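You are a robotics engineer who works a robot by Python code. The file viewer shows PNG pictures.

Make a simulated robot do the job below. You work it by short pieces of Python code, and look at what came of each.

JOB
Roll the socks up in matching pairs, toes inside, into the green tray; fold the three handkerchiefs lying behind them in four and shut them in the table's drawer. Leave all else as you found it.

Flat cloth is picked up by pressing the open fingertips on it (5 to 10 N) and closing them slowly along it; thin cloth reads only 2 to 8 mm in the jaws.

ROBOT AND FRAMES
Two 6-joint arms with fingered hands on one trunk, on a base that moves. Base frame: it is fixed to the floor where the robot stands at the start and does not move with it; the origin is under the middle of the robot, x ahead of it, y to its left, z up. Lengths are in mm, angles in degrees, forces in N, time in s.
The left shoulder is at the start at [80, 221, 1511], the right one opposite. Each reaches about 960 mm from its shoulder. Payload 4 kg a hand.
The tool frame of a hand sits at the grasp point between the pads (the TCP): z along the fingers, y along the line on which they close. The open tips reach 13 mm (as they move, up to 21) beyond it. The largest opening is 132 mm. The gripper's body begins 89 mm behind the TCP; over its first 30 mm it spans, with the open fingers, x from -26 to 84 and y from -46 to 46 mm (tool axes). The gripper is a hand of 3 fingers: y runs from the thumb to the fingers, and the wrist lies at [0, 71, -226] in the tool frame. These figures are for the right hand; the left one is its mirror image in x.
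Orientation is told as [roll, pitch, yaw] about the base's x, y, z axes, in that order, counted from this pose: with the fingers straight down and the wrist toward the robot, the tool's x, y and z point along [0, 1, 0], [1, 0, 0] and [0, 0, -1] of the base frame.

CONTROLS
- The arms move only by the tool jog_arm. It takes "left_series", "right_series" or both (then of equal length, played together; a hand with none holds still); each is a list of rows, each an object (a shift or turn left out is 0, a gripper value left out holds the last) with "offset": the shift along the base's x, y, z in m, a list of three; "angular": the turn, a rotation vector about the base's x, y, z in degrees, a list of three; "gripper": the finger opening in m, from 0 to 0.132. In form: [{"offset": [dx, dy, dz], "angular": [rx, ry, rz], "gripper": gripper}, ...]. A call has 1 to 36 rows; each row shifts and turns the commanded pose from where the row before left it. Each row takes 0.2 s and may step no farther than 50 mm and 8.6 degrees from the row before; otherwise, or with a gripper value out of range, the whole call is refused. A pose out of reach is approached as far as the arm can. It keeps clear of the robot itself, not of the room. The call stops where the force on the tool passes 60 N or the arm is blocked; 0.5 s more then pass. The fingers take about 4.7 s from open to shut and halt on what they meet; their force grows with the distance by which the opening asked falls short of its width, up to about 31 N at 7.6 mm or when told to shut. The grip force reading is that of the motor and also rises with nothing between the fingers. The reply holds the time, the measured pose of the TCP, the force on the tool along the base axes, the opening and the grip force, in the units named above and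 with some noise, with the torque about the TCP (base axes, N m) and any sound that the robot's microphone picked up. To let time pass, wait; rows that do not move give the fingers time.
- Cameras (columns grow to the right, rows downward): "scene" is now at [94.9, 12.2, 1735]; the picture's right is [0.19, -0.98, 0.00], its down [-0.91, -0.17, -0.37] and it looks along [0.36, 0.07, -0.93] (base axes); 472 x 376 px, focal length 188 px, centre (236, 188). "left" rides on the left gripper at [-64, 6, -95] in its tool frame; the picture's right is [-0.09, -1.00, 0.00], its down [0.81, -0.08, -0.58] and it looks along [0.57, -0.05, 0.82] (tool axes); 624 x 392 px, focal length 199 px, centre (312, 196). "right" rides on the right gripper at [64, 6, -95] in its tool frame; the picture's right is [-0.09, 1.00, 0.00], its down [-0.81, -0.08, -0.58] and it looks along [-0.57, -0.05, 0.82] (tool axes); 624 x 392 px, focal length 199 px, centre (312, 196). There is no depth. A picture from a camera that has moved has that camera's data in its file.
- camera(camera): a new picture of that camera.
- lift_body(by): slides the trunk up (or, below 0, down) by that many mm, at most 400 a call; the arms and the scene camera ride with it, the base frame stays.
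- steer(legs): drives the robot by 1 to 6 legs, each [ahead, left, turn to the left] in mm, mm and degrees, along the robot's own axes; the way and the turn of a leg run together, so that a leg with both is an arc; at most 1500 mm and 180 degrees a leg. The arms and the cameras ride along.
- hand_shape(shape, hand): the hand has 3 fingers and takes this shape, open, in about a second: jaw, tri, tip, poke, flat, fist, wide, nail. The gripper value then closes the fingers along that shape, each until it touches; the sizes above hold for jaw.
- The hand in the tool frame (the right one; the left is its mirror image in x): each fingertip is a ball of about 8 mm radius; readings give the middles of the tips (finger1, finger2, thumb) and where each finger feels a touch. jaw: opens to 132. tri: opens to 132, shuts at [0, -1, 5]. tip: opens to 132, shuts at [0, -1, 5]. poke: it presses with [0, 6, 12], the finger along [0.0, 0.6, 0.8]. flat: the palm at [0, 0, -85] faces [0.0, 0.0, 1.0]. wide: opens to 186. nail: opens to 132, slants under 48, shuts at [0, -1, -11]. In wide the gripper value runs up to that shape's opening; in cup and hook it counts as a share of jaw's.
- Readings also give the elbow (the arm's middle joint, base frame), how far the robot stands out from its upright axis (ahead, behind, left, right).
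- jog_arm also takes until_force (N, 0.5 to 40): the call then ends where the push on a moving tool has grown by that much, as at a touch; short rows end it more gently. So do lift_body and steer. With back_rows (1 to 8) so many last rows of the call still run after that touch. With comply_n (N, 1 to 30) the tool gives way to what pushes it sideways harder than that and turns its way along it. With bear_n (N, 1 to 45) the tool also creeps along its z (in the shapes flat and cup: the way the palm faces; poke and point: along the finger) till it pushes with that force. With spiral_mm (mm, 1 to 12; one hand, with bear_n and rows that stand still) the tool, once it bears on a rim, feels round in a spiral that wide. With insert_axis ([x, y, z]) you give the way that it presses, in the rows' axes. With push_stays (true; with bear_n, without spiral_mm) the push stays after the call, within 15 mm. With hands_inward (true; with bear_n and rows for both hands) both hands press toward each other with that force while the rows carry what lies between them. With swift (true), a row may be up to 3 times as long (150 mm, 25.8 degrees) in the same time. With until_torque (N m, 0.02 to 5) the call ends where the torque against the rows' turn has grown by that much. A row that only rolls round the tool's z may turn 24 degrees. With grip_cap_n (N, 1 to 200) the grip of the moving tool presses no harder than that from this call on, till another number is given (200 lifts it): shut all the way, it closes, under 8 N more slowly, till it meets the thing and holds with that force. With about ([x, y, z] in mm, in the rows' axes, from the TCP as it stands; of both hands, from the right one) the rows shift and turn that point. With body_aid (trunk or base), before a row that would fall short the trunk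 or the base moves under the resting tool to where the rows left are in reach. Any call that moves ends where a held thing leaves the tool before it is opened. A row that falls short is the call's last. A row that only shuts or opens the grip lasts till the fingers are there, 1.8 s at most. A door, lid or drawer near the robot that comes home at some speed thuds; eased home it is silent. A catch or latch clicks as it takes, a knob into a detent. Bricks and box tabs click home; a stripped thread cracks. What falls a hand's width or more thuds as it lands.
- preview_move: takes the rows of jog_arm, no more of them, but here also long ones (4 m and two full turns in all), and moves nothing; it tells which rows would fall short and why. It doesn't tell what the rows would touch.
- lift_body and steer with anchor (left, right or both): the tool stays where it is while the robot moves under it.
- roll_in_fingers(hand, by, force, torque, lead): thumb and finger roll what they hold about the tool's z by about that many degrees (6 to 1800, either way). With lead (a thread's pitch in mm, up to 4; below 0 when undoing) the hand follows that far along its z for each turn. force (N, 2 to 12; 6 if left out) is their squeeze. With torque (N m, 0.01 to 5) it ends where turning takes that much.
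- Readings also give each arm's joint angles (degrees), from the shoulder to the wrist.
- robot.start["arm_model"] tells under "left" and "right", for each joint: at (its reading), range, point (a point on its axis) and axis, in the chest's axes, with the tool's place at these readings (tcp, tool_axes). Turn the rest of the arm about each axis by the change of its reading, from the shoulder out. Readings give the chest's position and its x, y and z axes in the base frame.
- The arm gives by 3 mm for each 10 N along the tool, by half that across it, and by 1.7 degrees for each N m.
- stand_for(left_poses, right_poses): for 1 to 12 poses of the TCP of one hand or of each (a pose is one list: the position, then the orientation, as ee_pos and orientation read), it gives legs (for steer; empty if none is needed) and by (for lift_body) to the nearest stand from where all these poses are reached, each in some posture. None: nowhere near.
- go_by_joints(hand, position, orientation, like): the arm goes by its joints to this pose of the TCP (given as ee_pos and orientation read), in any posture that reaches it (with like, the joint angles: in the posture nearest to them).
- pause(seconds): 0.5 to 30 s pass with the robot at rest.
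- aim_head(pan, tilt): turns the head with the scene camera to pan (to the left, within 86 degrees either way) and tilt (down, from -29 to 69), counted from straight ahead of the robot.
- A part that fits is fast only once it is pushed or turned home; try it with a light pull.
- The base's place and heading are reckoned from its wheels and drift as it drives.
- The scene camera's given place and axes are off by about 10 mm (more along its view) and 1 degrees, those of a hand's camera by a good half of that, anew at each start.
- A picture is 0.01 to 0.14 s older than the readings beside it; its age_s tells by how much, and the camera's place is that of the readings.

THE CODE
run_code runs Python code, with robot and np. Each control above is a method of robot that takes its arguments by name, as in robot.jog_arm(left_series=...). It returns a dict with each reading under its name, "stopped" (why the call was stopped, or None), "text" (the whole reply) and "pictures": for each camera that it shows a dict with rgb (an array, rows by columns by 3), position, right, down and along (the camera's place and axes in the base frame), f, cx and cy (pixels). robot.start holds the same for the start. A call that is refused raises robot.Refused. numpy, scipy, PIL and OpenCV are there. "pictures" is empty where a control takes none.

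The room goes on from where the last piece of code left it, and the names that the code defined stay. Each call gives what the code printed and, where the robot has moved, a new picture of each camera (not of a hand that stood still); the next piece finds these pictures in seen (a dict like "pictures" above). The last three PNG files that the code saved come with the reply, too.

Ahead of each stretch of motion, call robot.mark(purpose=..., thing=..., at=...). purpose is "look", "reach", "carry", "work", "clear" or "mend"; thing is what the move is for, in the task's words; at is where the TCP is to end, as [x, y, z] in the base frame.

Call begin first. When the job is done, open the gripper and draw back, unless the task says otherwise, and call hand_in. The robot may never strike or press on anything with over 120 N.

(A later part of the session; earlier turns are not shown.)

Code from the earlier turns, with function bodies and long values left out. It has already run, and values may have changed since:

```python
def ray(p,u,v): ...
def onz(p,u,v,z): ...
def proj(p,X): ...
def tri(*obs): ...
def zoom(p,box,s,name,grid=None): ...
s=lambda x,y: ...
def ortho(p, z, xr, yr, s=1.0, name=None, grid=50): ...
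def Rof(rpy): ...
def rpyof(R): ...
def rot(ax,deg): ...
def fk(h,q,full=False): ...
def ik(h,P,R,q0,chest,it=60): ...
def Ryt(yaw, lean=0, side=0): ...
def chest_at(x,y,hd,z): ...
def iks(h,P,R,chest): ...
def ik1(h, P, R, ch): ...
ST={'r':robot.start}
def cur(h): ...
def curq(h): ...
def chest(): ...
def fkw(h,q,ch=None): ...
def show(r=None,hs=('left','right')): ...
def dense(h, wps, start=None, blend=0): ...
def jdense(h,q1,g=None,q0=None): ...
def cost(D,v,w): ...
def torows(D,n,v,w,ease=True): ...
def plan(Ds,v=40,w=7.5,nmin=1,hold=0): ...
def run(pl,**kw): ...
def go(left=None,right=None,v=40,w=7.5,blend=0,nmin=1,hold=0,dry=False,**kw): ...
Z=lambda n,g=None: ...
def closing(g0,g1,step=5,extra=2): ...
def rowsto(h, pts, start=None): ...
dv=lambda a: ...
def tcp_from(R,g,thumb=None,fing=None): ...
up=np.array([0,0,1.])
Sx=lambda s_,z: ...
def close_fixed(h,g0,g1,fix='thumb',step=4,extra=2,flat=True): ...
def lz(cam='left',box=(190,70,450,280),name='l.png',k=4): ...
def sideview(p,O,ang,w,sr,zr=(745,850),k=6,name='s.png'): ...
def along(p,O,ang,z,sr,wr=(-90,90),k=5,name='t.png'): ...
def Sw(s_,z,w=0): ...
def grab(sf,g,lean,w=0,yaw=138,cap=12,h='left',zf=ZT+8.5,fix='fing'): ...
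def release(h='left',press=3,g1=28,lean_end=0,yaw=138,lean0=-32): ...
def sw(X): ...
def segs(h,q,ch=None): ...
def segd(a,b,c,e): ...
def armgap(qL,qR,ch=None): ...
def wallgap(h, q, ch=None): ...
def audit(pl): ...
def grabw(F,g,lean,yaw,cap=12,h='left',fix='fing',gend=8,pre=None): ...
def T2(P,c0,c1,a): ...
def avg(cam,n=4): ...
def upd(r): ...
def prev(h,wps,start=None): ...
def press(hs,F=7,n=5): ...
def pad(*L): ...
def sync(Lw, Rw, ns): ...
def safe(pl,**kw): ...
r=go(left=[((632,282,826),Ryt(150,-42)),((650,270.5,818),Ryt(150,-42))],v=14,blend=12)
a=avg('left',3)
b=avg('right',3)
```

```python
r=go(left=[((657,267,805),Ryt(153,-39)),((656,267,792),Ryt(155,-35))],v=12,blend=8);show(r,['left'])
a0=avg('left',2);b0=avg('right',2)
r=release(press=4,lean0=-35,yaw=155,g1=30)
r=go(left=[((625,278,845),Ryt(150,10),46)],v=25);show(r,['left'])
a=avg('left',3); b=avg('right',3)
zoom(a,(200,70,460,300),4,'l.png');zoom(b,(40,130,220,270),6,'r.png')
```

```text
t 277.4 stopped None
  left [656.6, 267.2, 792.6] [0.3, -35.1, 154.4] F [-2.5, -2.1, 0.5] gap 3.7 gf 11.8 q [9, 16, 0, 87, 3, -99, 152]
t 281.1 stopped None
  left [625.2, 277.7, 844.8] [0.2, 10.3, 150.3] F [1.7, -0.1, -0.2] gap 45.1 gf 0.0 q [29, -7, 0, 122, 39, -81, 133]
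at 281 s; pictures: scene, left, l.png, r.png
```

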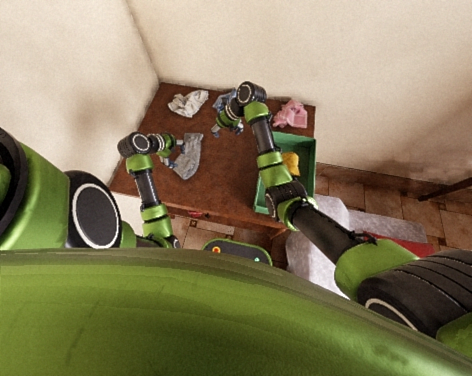

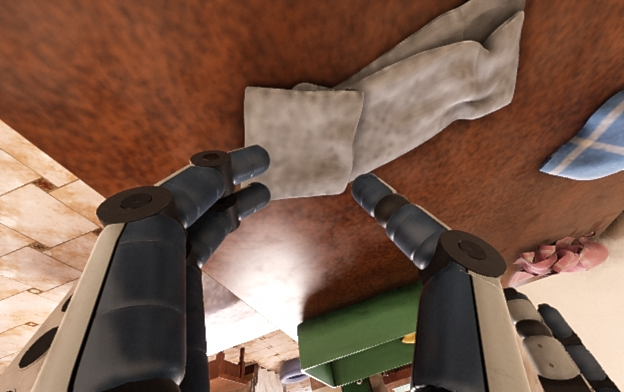

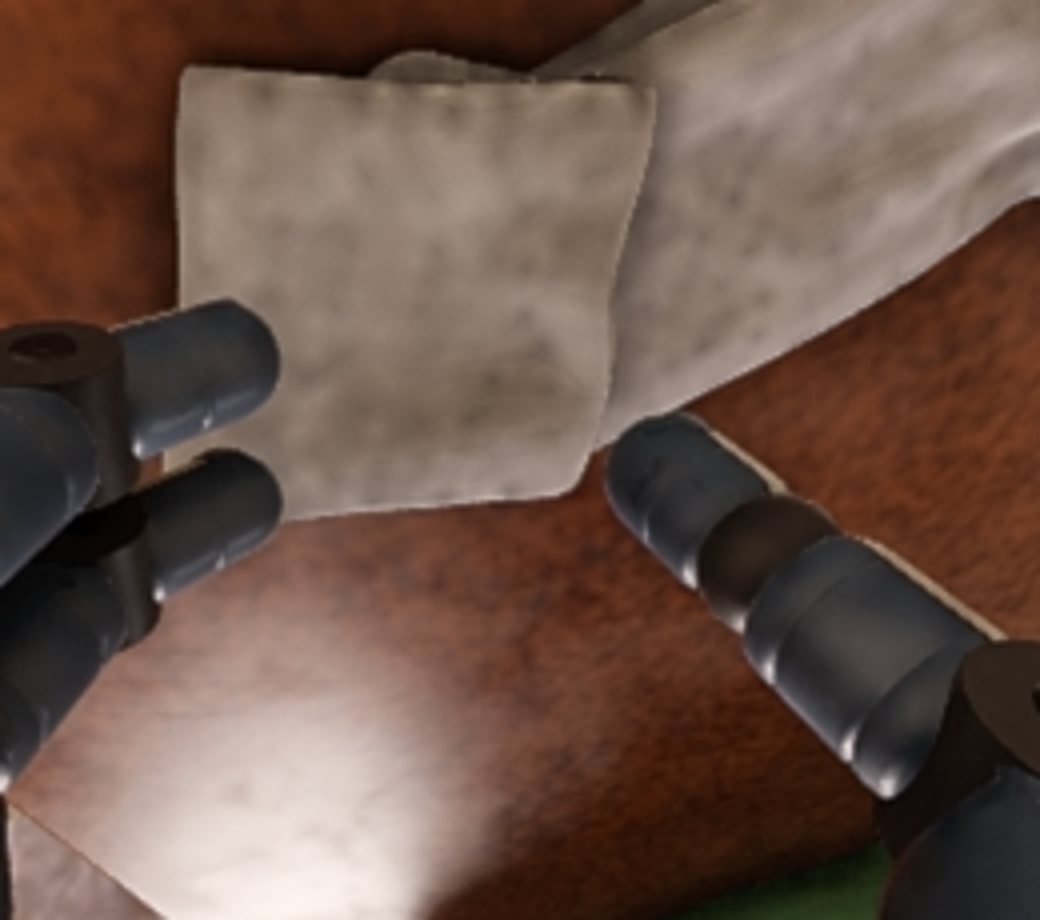

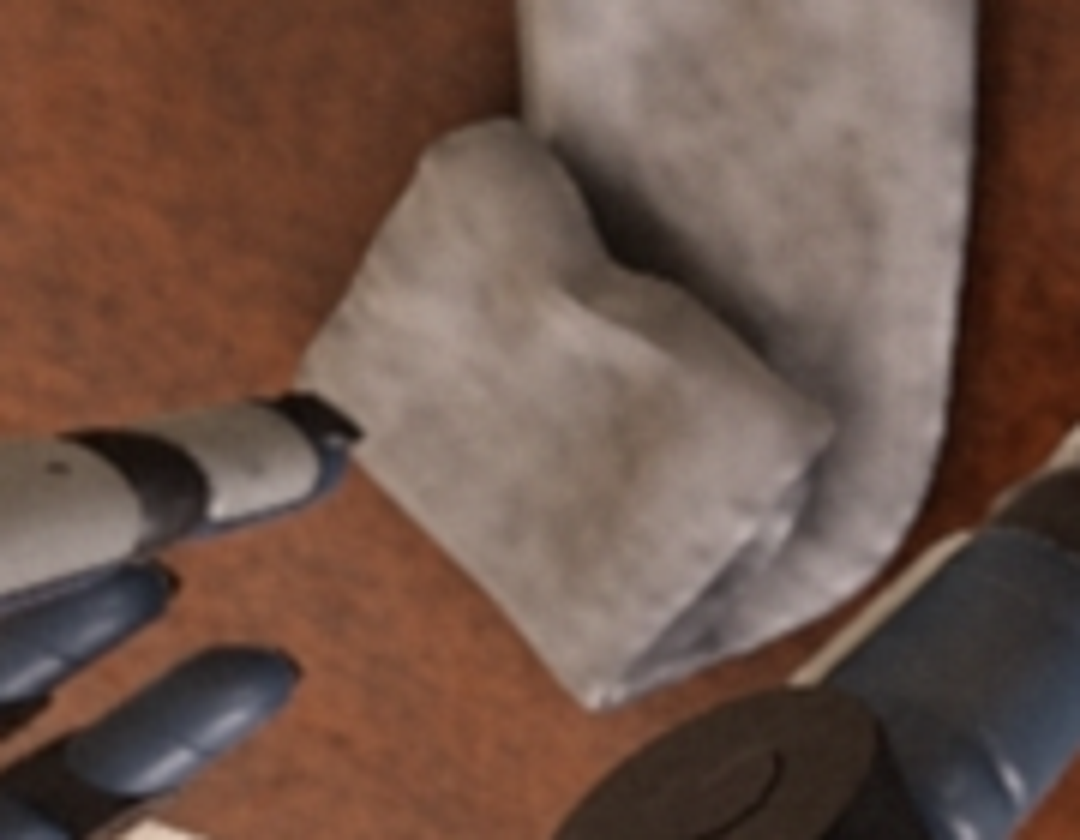

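```python
def L(x,y,k=4,o=(200,70)): return (o[0]+x/k,o[1]+y/k)
def Rr(x,y,k=6,o=(40,130)): return (o[0]+x/k,o[1]+y/k)
for n,l,rr in [('rearL',(185,68),(300,385)),('frontL',(655,88),(490,120)),('frontR',(575,490),(830,420)),('rearR',(160,520),(595,708))]:
    print(n,tri((a,*L(*l)),(b,*Rr(*rr))),onz(a,*L(*l),772).round(),onz(a,*L(*l),795).round())
ortho(a,768,(540,860),(170,380),3.5,'l.png',20);ortho(b,768,(540,860),(170,380),3.5,'r.png',20)
```

```text
rearL (array([608.84789848, 330.49548038, 769.56825938]), [3.5597359687507053, 3.559735968750901]) [612. 332. 772.] [616. 334. 795.]
frontL (array([684.50777114, 289.42799541, 776.54944241]), [5.657013162165148, 5.657013162165072]) [691. 291. 772.] [683. 298. 795.]
frontR (array([644.61327514, 214.85294413, 782.37018593]), [0.11689826299924402, 0.11689826299925199]) [645. 206. 772.] [644. 225. 795.]
rearR (array([554.44090328, 258.16616028, 779.79577203]), [0.2177792709552934, 0.21777927095532315]) [550. 254. 772.] [562. 266. 795.]
at 281 s; pictures: l.png, r.png
```

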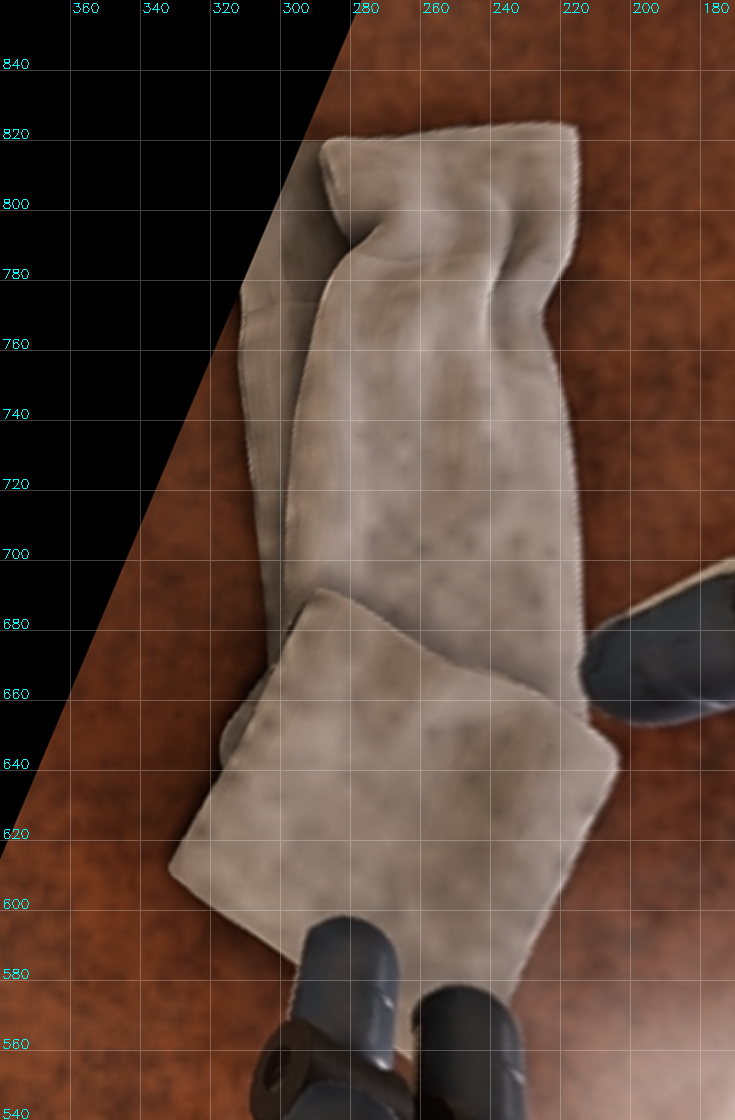

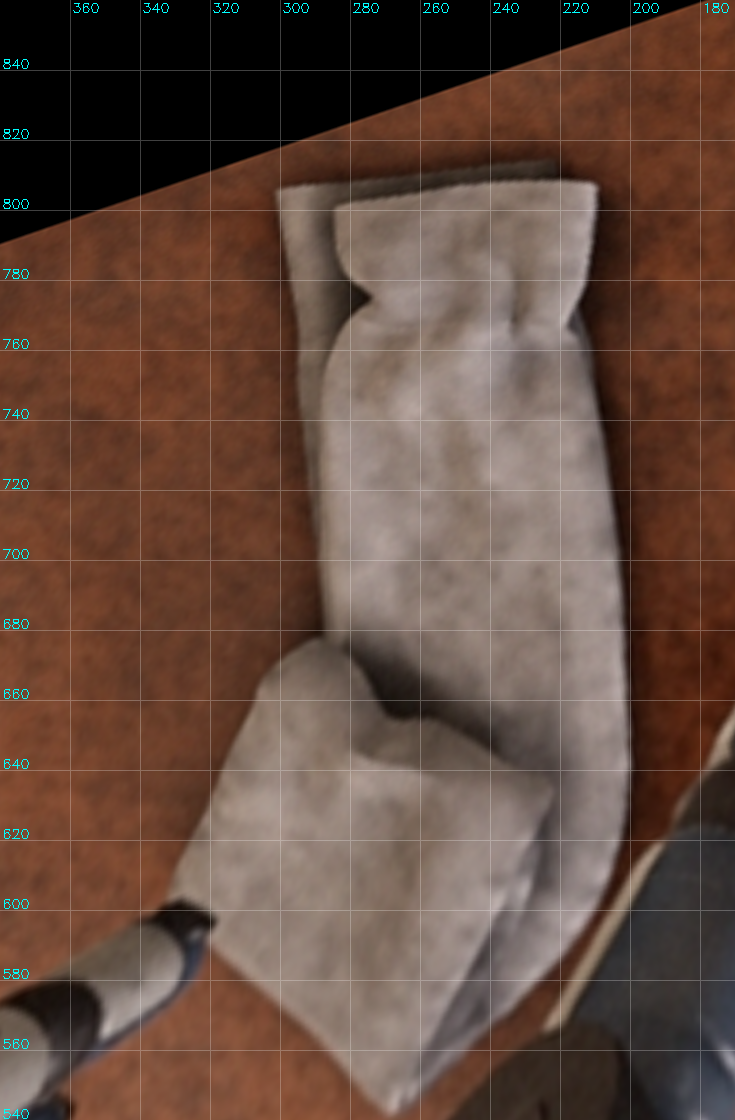

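```python
robot.mark(purpose='reach',thing='grey socks',at=[596,283,776])
u=dv(-38);F=np.array([582,295,769.5])-11*u
grabw(F,48,16,142,cap=12,fix=0.3,gend=14)
a=avg('left',2); b=avg('right',2)
zoom(a,(200,70,460,300),4,'l.png');zoom(b,(40,130,220,270),6,'r.png')
```

```text
t 282.8 stopped None
  left [596.4, 283.6, 782.8] [0.0, 15.9, 142.2] F [1.4, 0.4, 0.8] gap 46.6 gf 0.1 q [37, -12, 0, 114, 52, -80, 111]
t 285.9 stopped None
  left [592.1, 286.7, 781.4] [0.0, 15.9, 142.2] F [1.7, -0.1, 0.9] gap 12.8 gf 12.0 q [38, -13, 0, 114, 52, -80, 110]
at 286 s; pictures: scene, left, l.png, r.png
```

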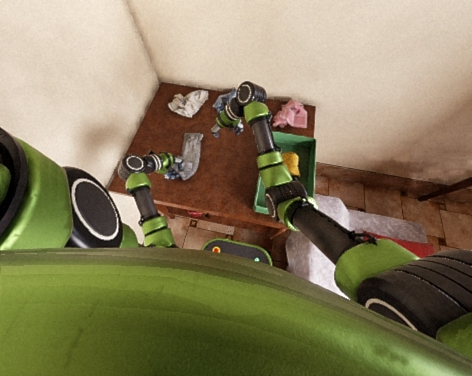

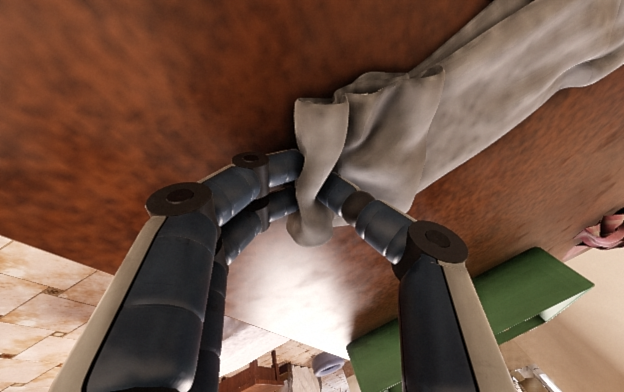

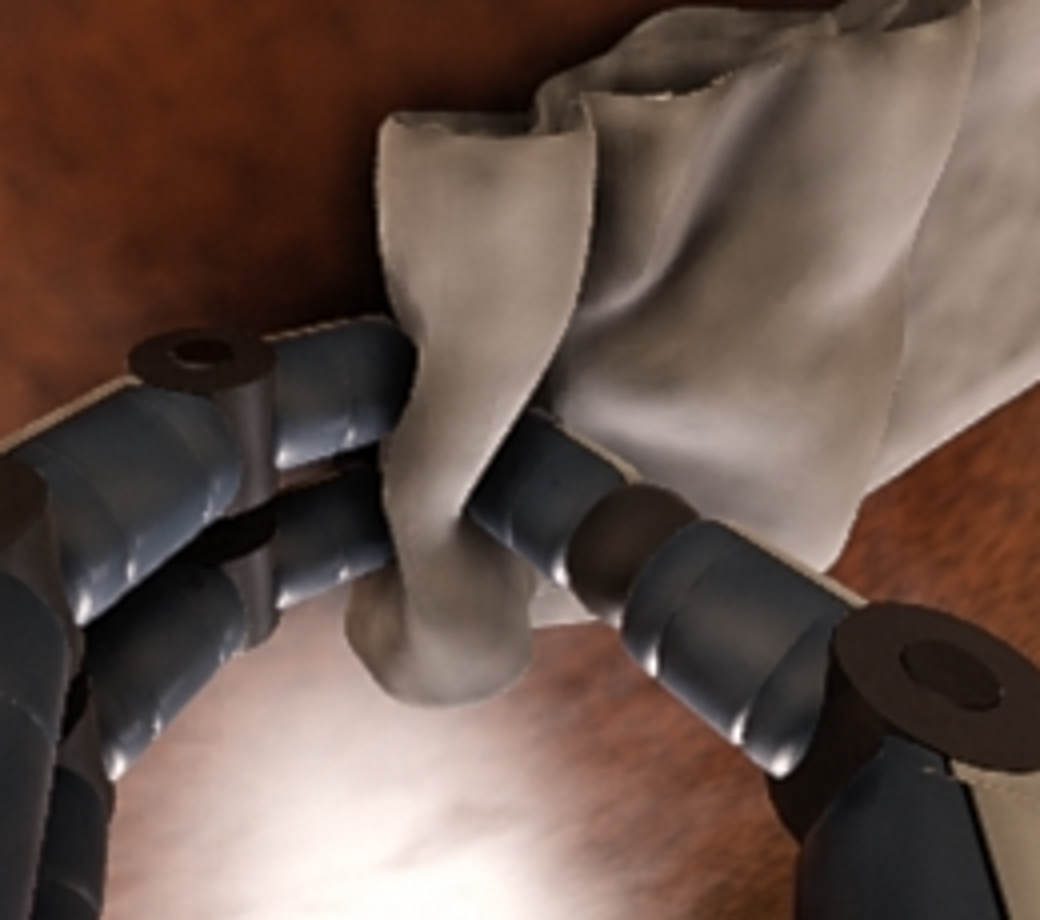

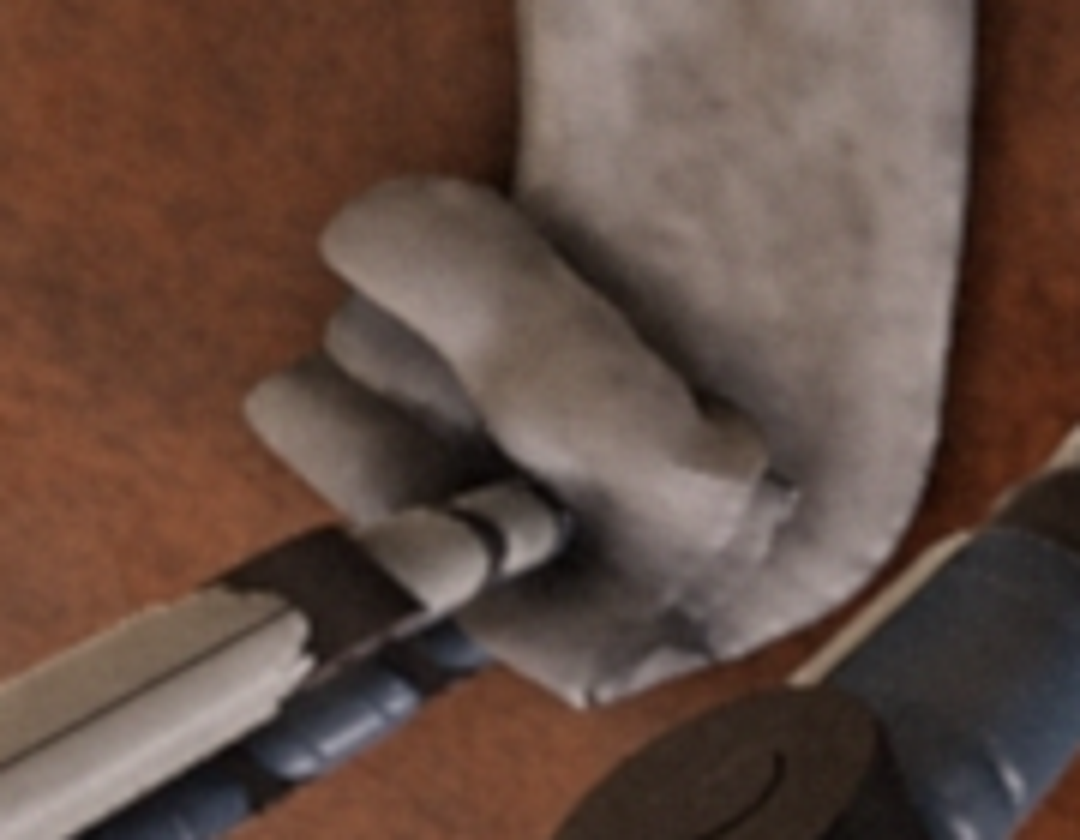

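```python
robot.mark(purpose='work',thing='grey socks',at=[680,262,803])
r=go(left=[((600,283,808),Ryt(146,4)),((622,274,830),Ryt(154,-12)),((652,266,834),Ryt(164,-26))],v=18,blend=16);show(r,['left'])
a=avg('left',2); b=avg('right',2)
zoom(a,(200,70,460,300),4,'l.png');zoom(b,(40,110,220,270),6,'r.png')
```

```text
t 288.2 stopped None
  left [652.0, 266.3, 834.1] [0.1, -25.9, 163.4] F [-1.8, -1.7, -0.5] gap 9.2 gf 11.8 q [12, 13, 0, 101, 6, -100, 159]
at 288 s; pictures: scene, left, l.png, r.png
```

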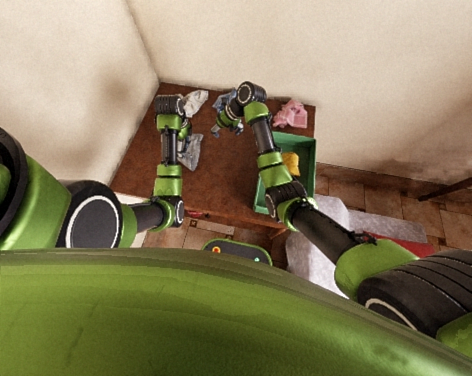

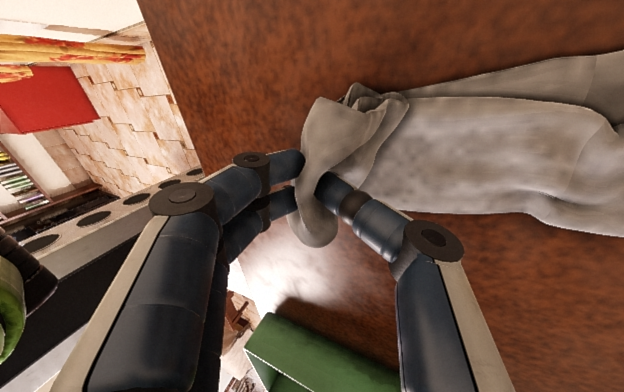

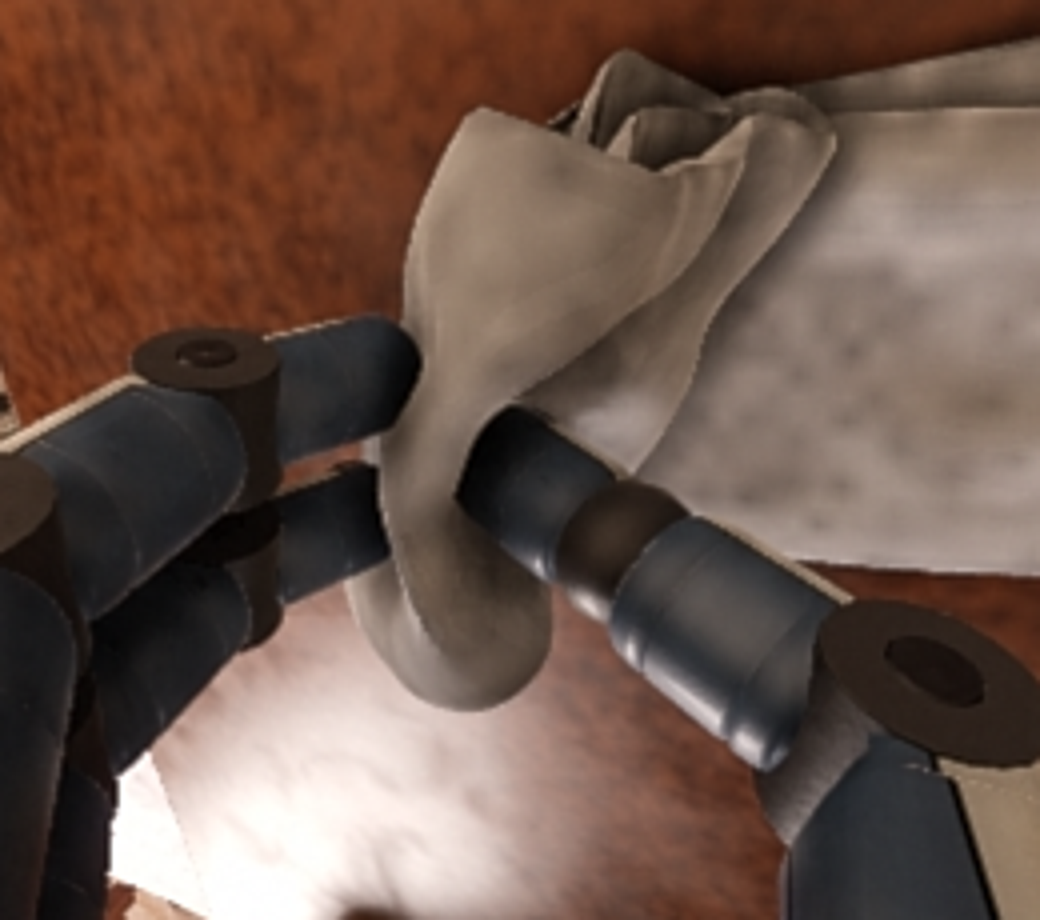

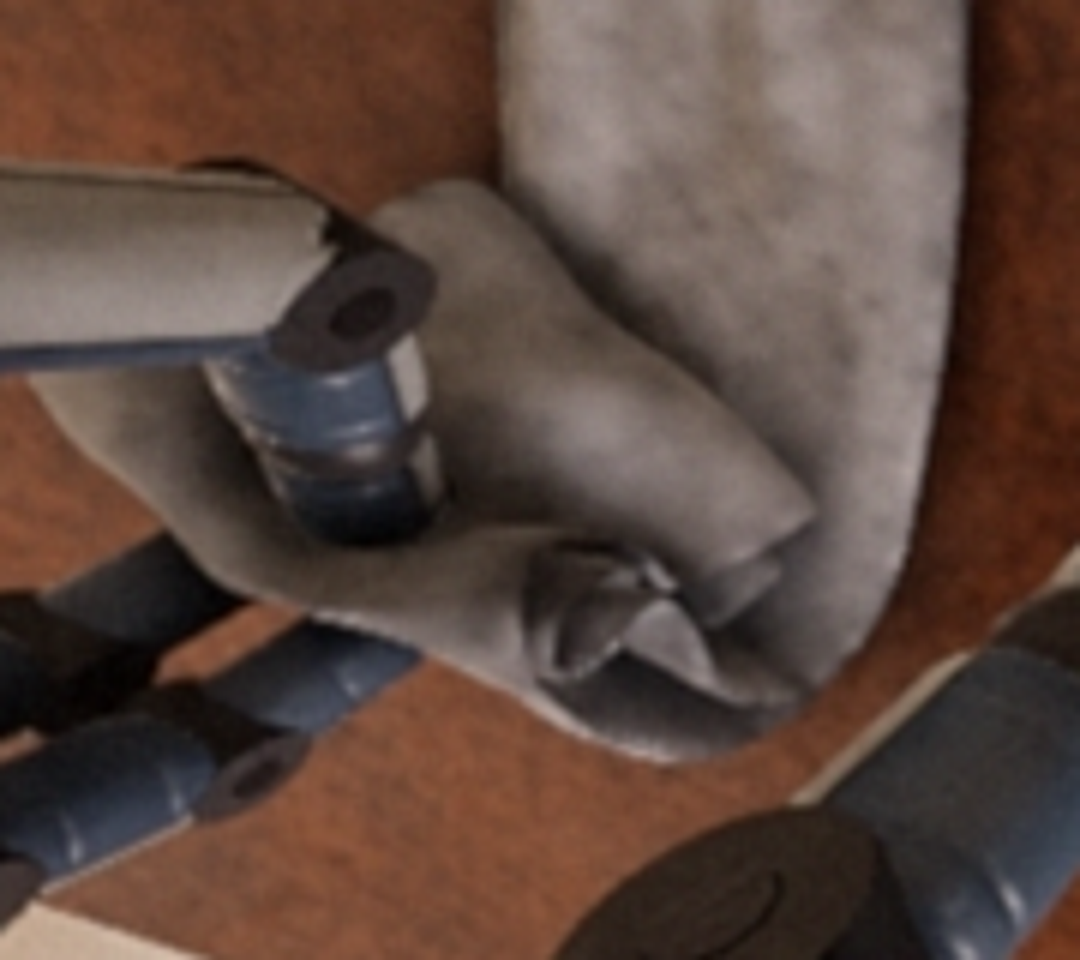

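```python
r=go(left=[((682,262,828),Ryt(172,-34)),((700,260,814),Ryt(175,-36)),((700,260,800),Ryt(175,-35))],v=16,blend=12);show(r,['left'])
a=avg('left',2); b=avg('right',2)
zoom(a,(200,70,460,300),4,'l.png');zoom(b,(40,90,220,250),6,'r.png')
```

```text
plan left n 6 margin 2 bad rows [] [ 10.  25.   0.  75.   1. -95. 170.]
t 289.9 stopped None
  left [700.2, 259.5, 800.2] [-0.1, -35.3, 175.4] F [-1.8, -2.7, 0.3] gap 9.5 gf 11.8 q [10, 25, 0, 76, 1, -96, 171]
at 290 s; pictures: scene, left, l.png, r.png
```

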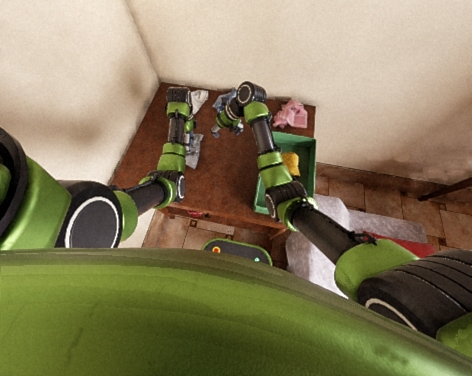

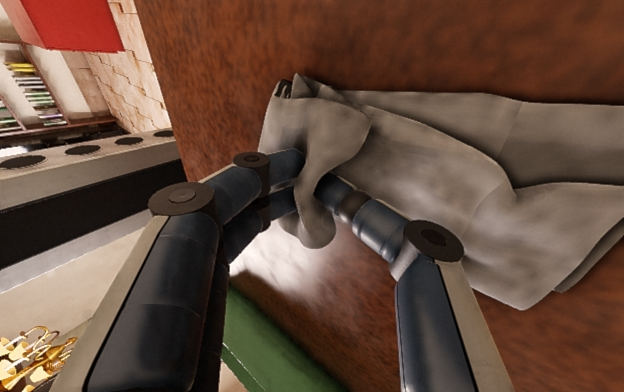

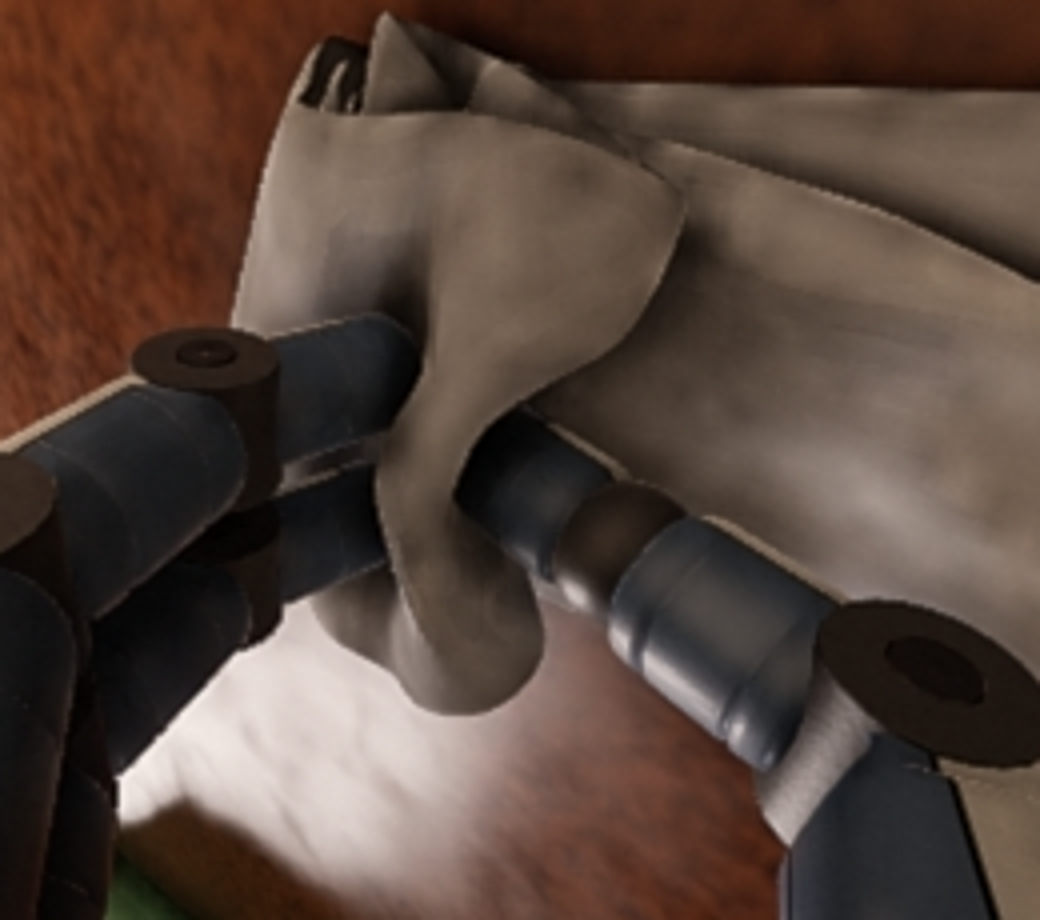

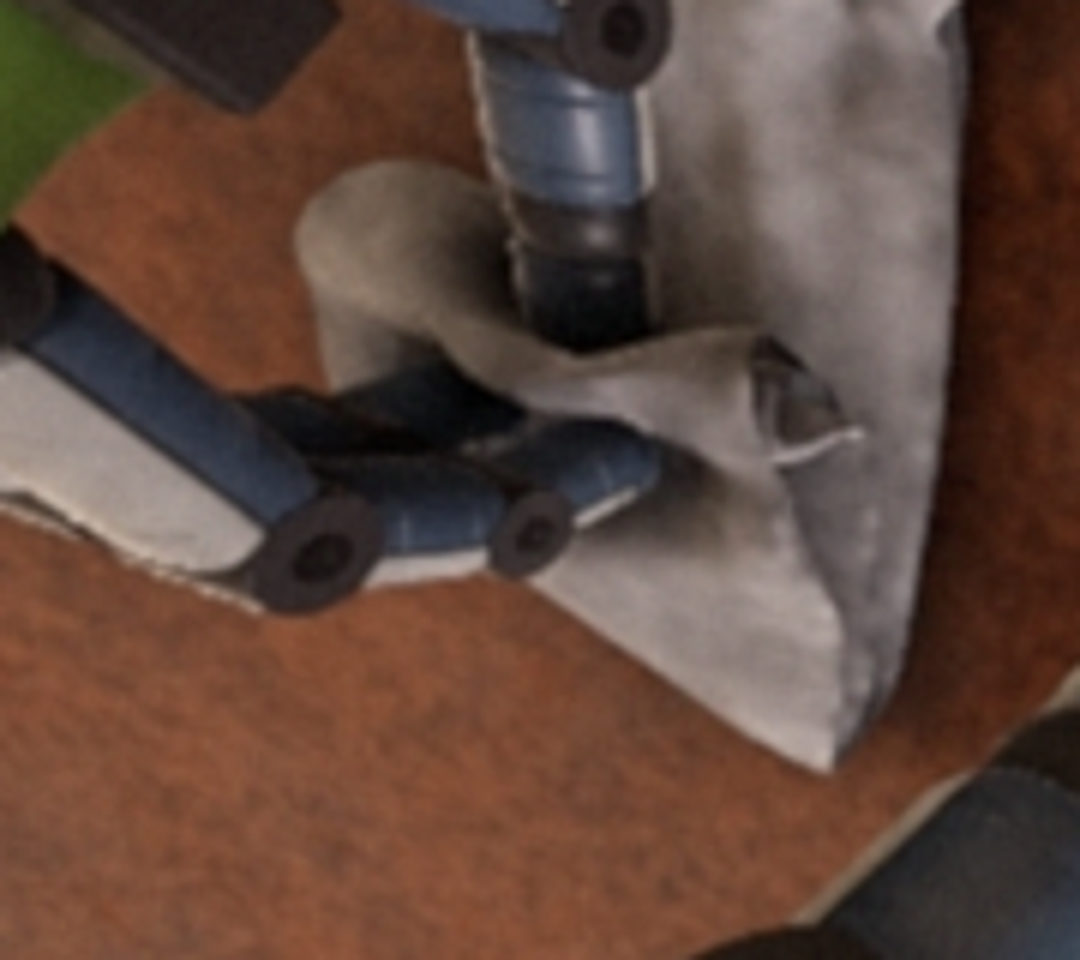

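```python
P,R=cur('left')
def release2(h='left',press=3,g1=28,lean_end=0,yaw0=175,yaw1=168,lean0=-32):
    P,R=cur(h);g0=ST['r'][h+'_finger_gap'];F=P+R@np.array([0,g0/2+5,3.5])
    pts=[];n=5
    for k in range(1,n+1):
        g=g0+(g1-g0)*k/n;Rk=Ryt(yaw0+(yaw1-yaw0)*k/n,lean0+(lean_end-lean0)*k/n)
        pts.append((tcp_from(Rk,g,fing=F-up*press*k/n),Rk,g))
    P=pts[-1][0]
    pts+=[(P+up*8,Ryt(yaw1,lean_end+3),g1),(P+up*22,Ryt(yaw1,lean_end+8),g1)]
    return upd(robot.jog_arm(**{h+'_series':rowsto(h,pts)}))
r=release2(press=6,lean0=-35,yaw0=175,yaw1=172,g1=34);show(r,['left'])
r=go(left=[((668,266,852),Ryt(165,12),48)],v=25);show(r,['left'])
a=avg('left',3); b=avg('right',3)
zoom(a,(200,70,460,300),4,'l.png');zoom(b,(40,90,220,250),6,'r.png')
ortho(a,775,(580,860),(170,380),3.5,'t.png',20);
```

```text
t 291.9 stopped None
  left [714.6, 257.2, 823.5] [-0.2, 7.9, 172.0] F [1.0, 0.2, -0.6] gap 33.2 gf 0.0 q [15, 1, 0, 110, 14, -65, 162]
t 293.3 stopped None
  left [668.5, 265.7, 852.3] [0.1, 12.4, 165.1] F [1.2, 0.2, -0.3] gap 46.9 gf 0.2 q [21, -6, 0, 120, 26, -69, 150]
at 293 s; pictures: scene, left, l.png, r.png, t.png
```

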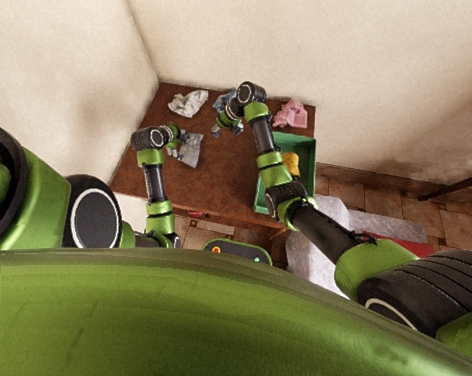

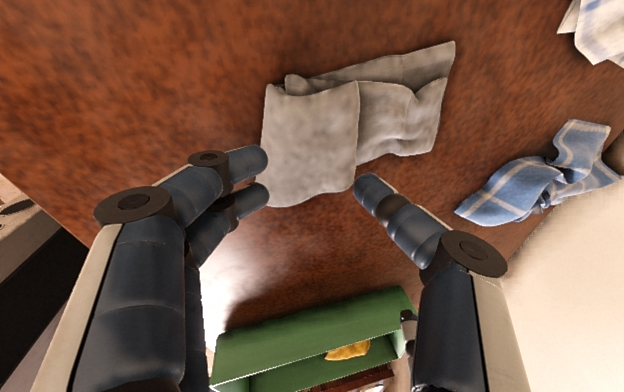

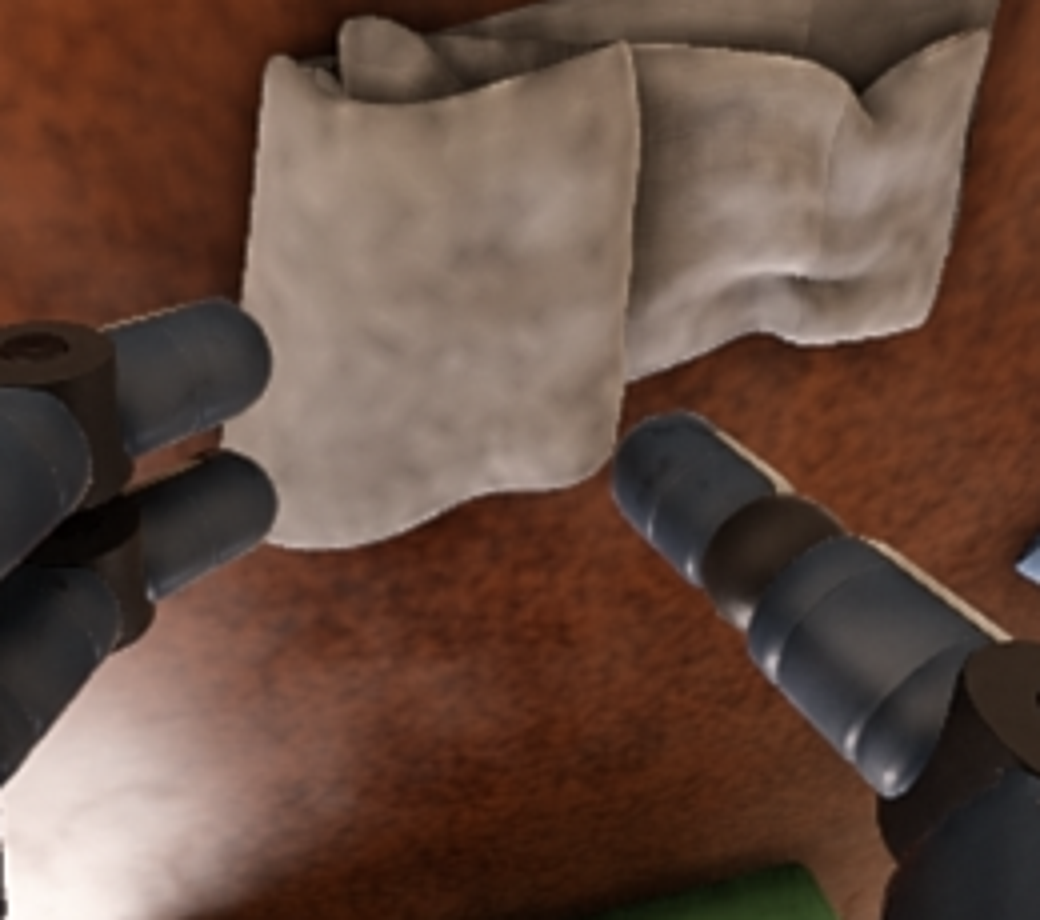

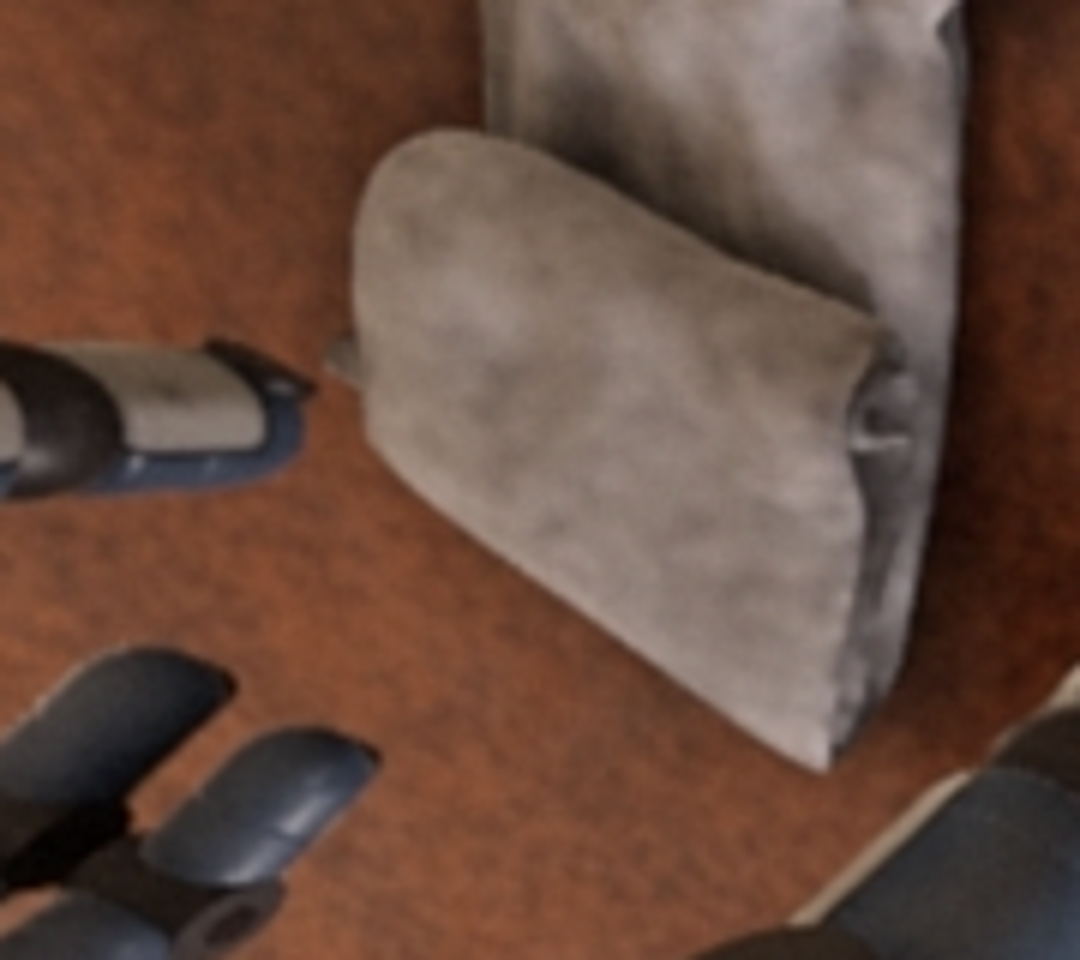

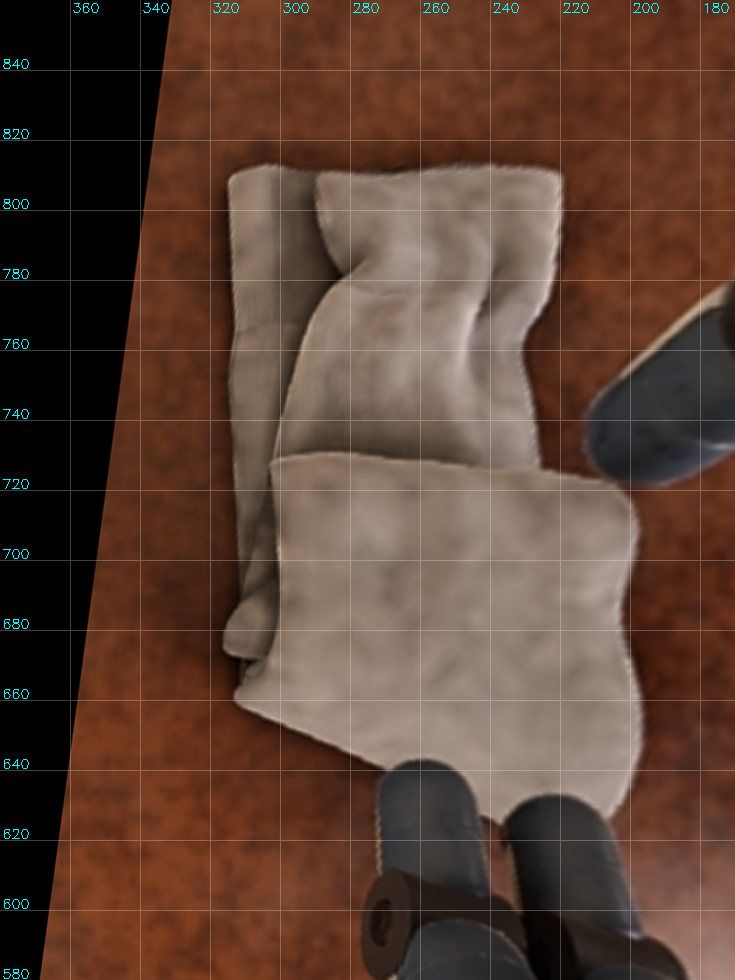

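```python
print(tri((a,*L(270,60)),(b,*Rr(370,440,6,(40,90)))),onz(b,*Rr(825,770,6,(40,90)),772))
robot.mark(purpose='reach',thing='grey socks',at=[660,260,782])
u=dv(-22);F=np.array([639,266,769.5])-11*u
grabw(F,50,16,158,cap=12,fix=0.3,gend=16)
a=avg('left',2); b=avg('right',2)
zoom(a,(200,70,460,300),4,'l.png');zoom(b,(40,90,220,250),6,'r.png')
```

```text
(array([657.20041666, 311.4706437 , 773.92290726]), [2.811362049047691, 2.8113620490479176]) [611.89930629 219.01098282 772.        ]
t 294.9 stopped None
  left [656.8, 258.7, 783.6] [0.1, 15.9, 158.0] F [1.3, 0.6, 0.9] gap 48.6 gf 0.0 q [24, -10, 0, 112, 39, -60, 132]
t 297.8 stopped None
  left [653.0, 260.5, 782.4] [0.1, 16.0, 158.0] F [2.3, 0.0, 2.8] gap 19.6 gf 11.7 q [25, -11, 0, 112, 39, -60, 132]
at 298 s; pictures: scene, left, l.png, r.png
```

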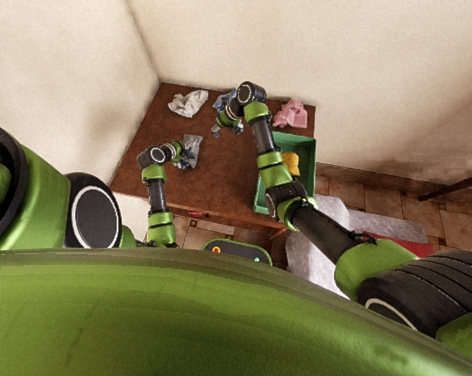

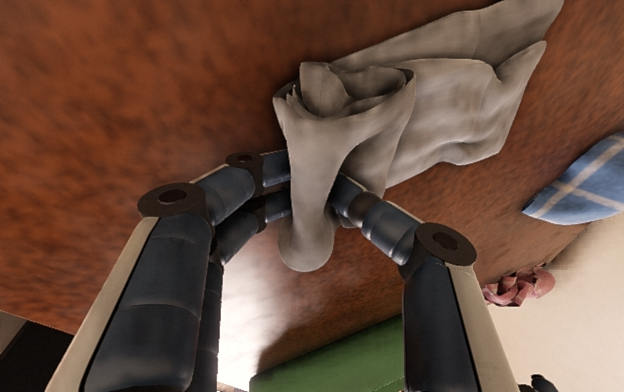

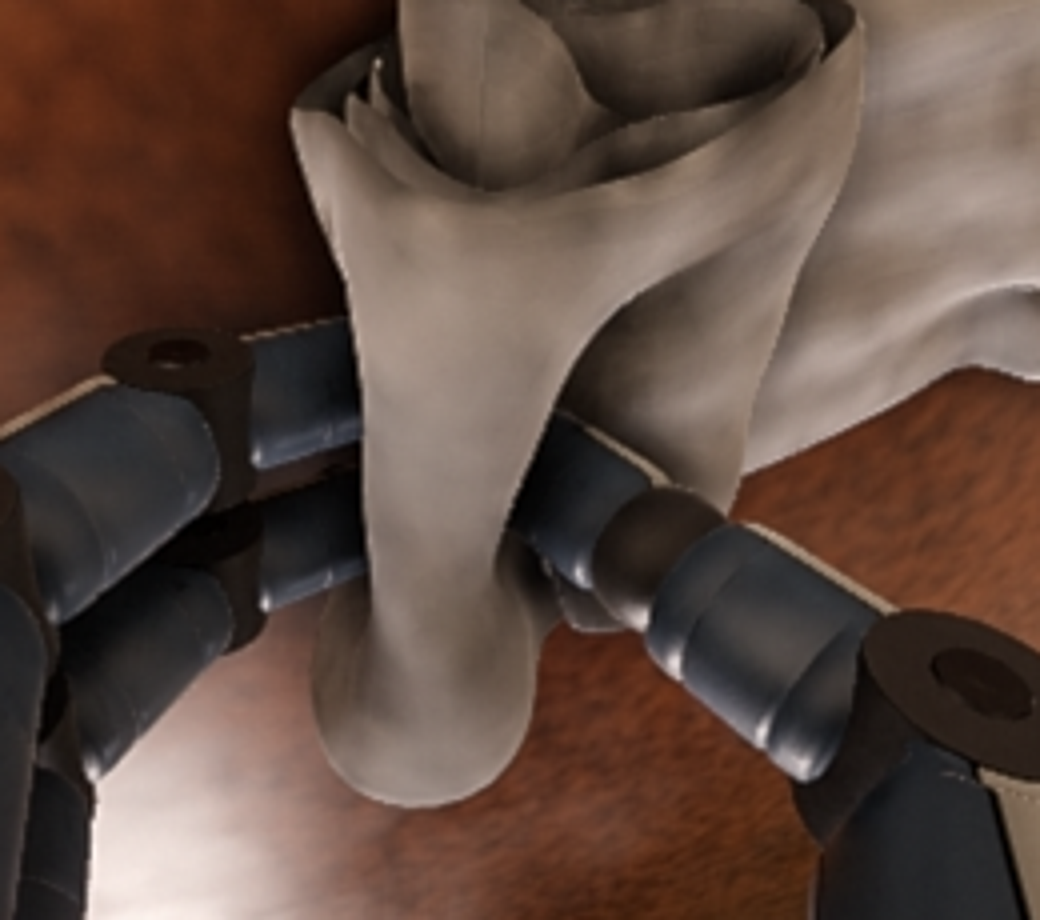

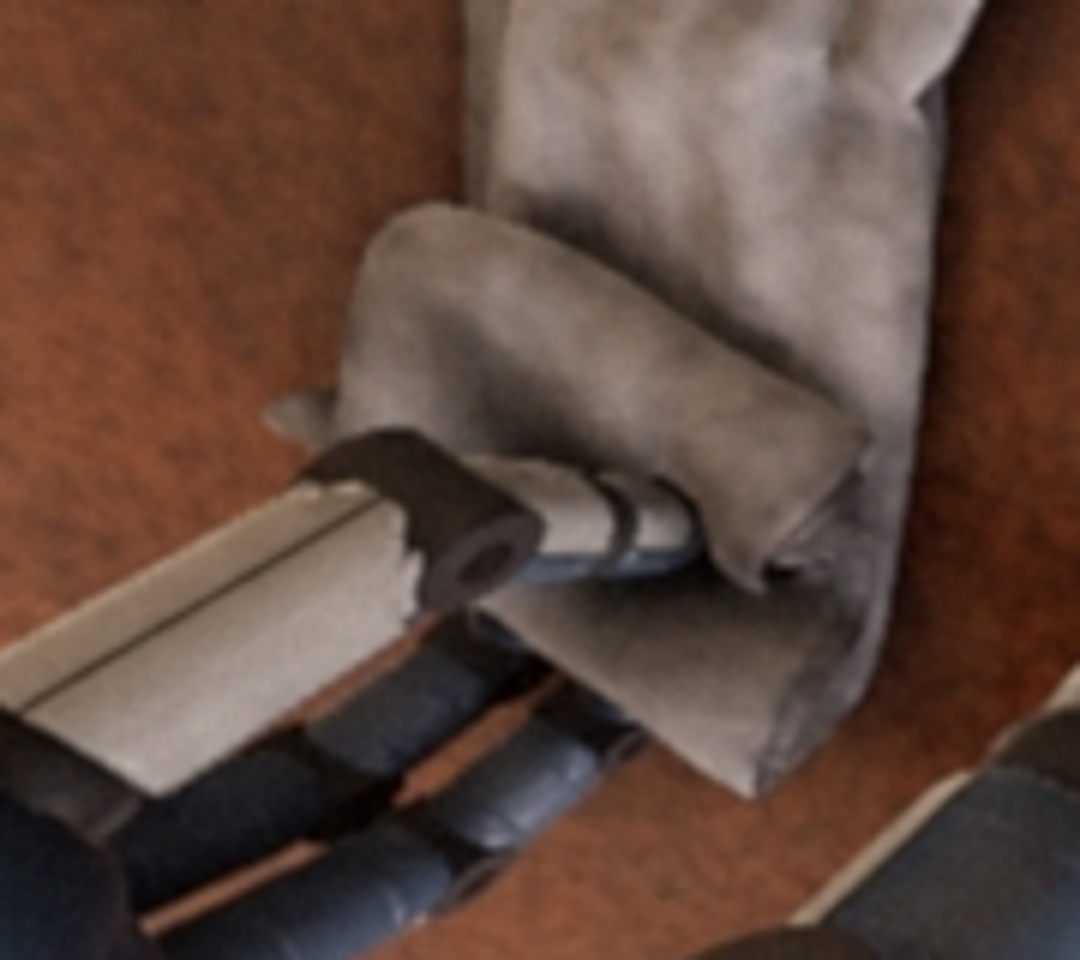

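```python
robot.mark(purpose='work',thing='grey socks',at=[748,264,804])
r=go(left=[((662,260,806),Ryt(161,4)),((684,260,826),Ryt(167,-12)),((712,262,831),Ryt(173,-26)),((738,264,824),Ryt(175,-34)),((749,265,812),Ryt(175,-35)),((749,265,802),Ryt(175,-34))],v=18,blend=14);show(r,['left'])
a0=avg('left',2); b0=avg('right',2)
r=release2(press=6,lean0=-34,yaw0=175,yaw1=173,g1=38);show(r,['left'])
r=go(left=[((722,266,858),Ryt(172,12),50)],v=25);show(r,['left'])
a=avg('left',3); b=avg('right',3)
zoom(a,(200,70,460,300),4,'l.png');zoom(b,(60,10,260,200),5,'r.png')
ortho(a,778,(640,860),(170,380),4,'t.png',20);
```

```text
plan left n 10 margin 2 bad rows [] [ 11.  33.   0.  62.   1. -90. 170.]
t 301.1 stopped None
  left [748.8, 265.3, 800.9] [0.1, -34.0, 174.7] F [-2.2, -2.2, 0.2] gap 16.5 gf 12.0 q [11, 33, 0, 64, 1, -90, 170]
t 303.6 stopped None
  left [762.5, 263.4, 826.7] [0.1, 7.8, 173.2] F [1.0, 0.0, 0.1] gap 37.4 gf 0.0 q [15, 9, 0, 101, 13, -64, 163]
t 304.9 stopped None
  left [721.8, 265.9, 857.5] [-0.1, 12.2, 171.9] F [1.5, 0.4, -0.2] gap 49.3 gf 0.1 q [17, 2, 0, 114, 17, -66, 160]
at 305 s; pictures: scene, left, l.png, r.png, t.png
```

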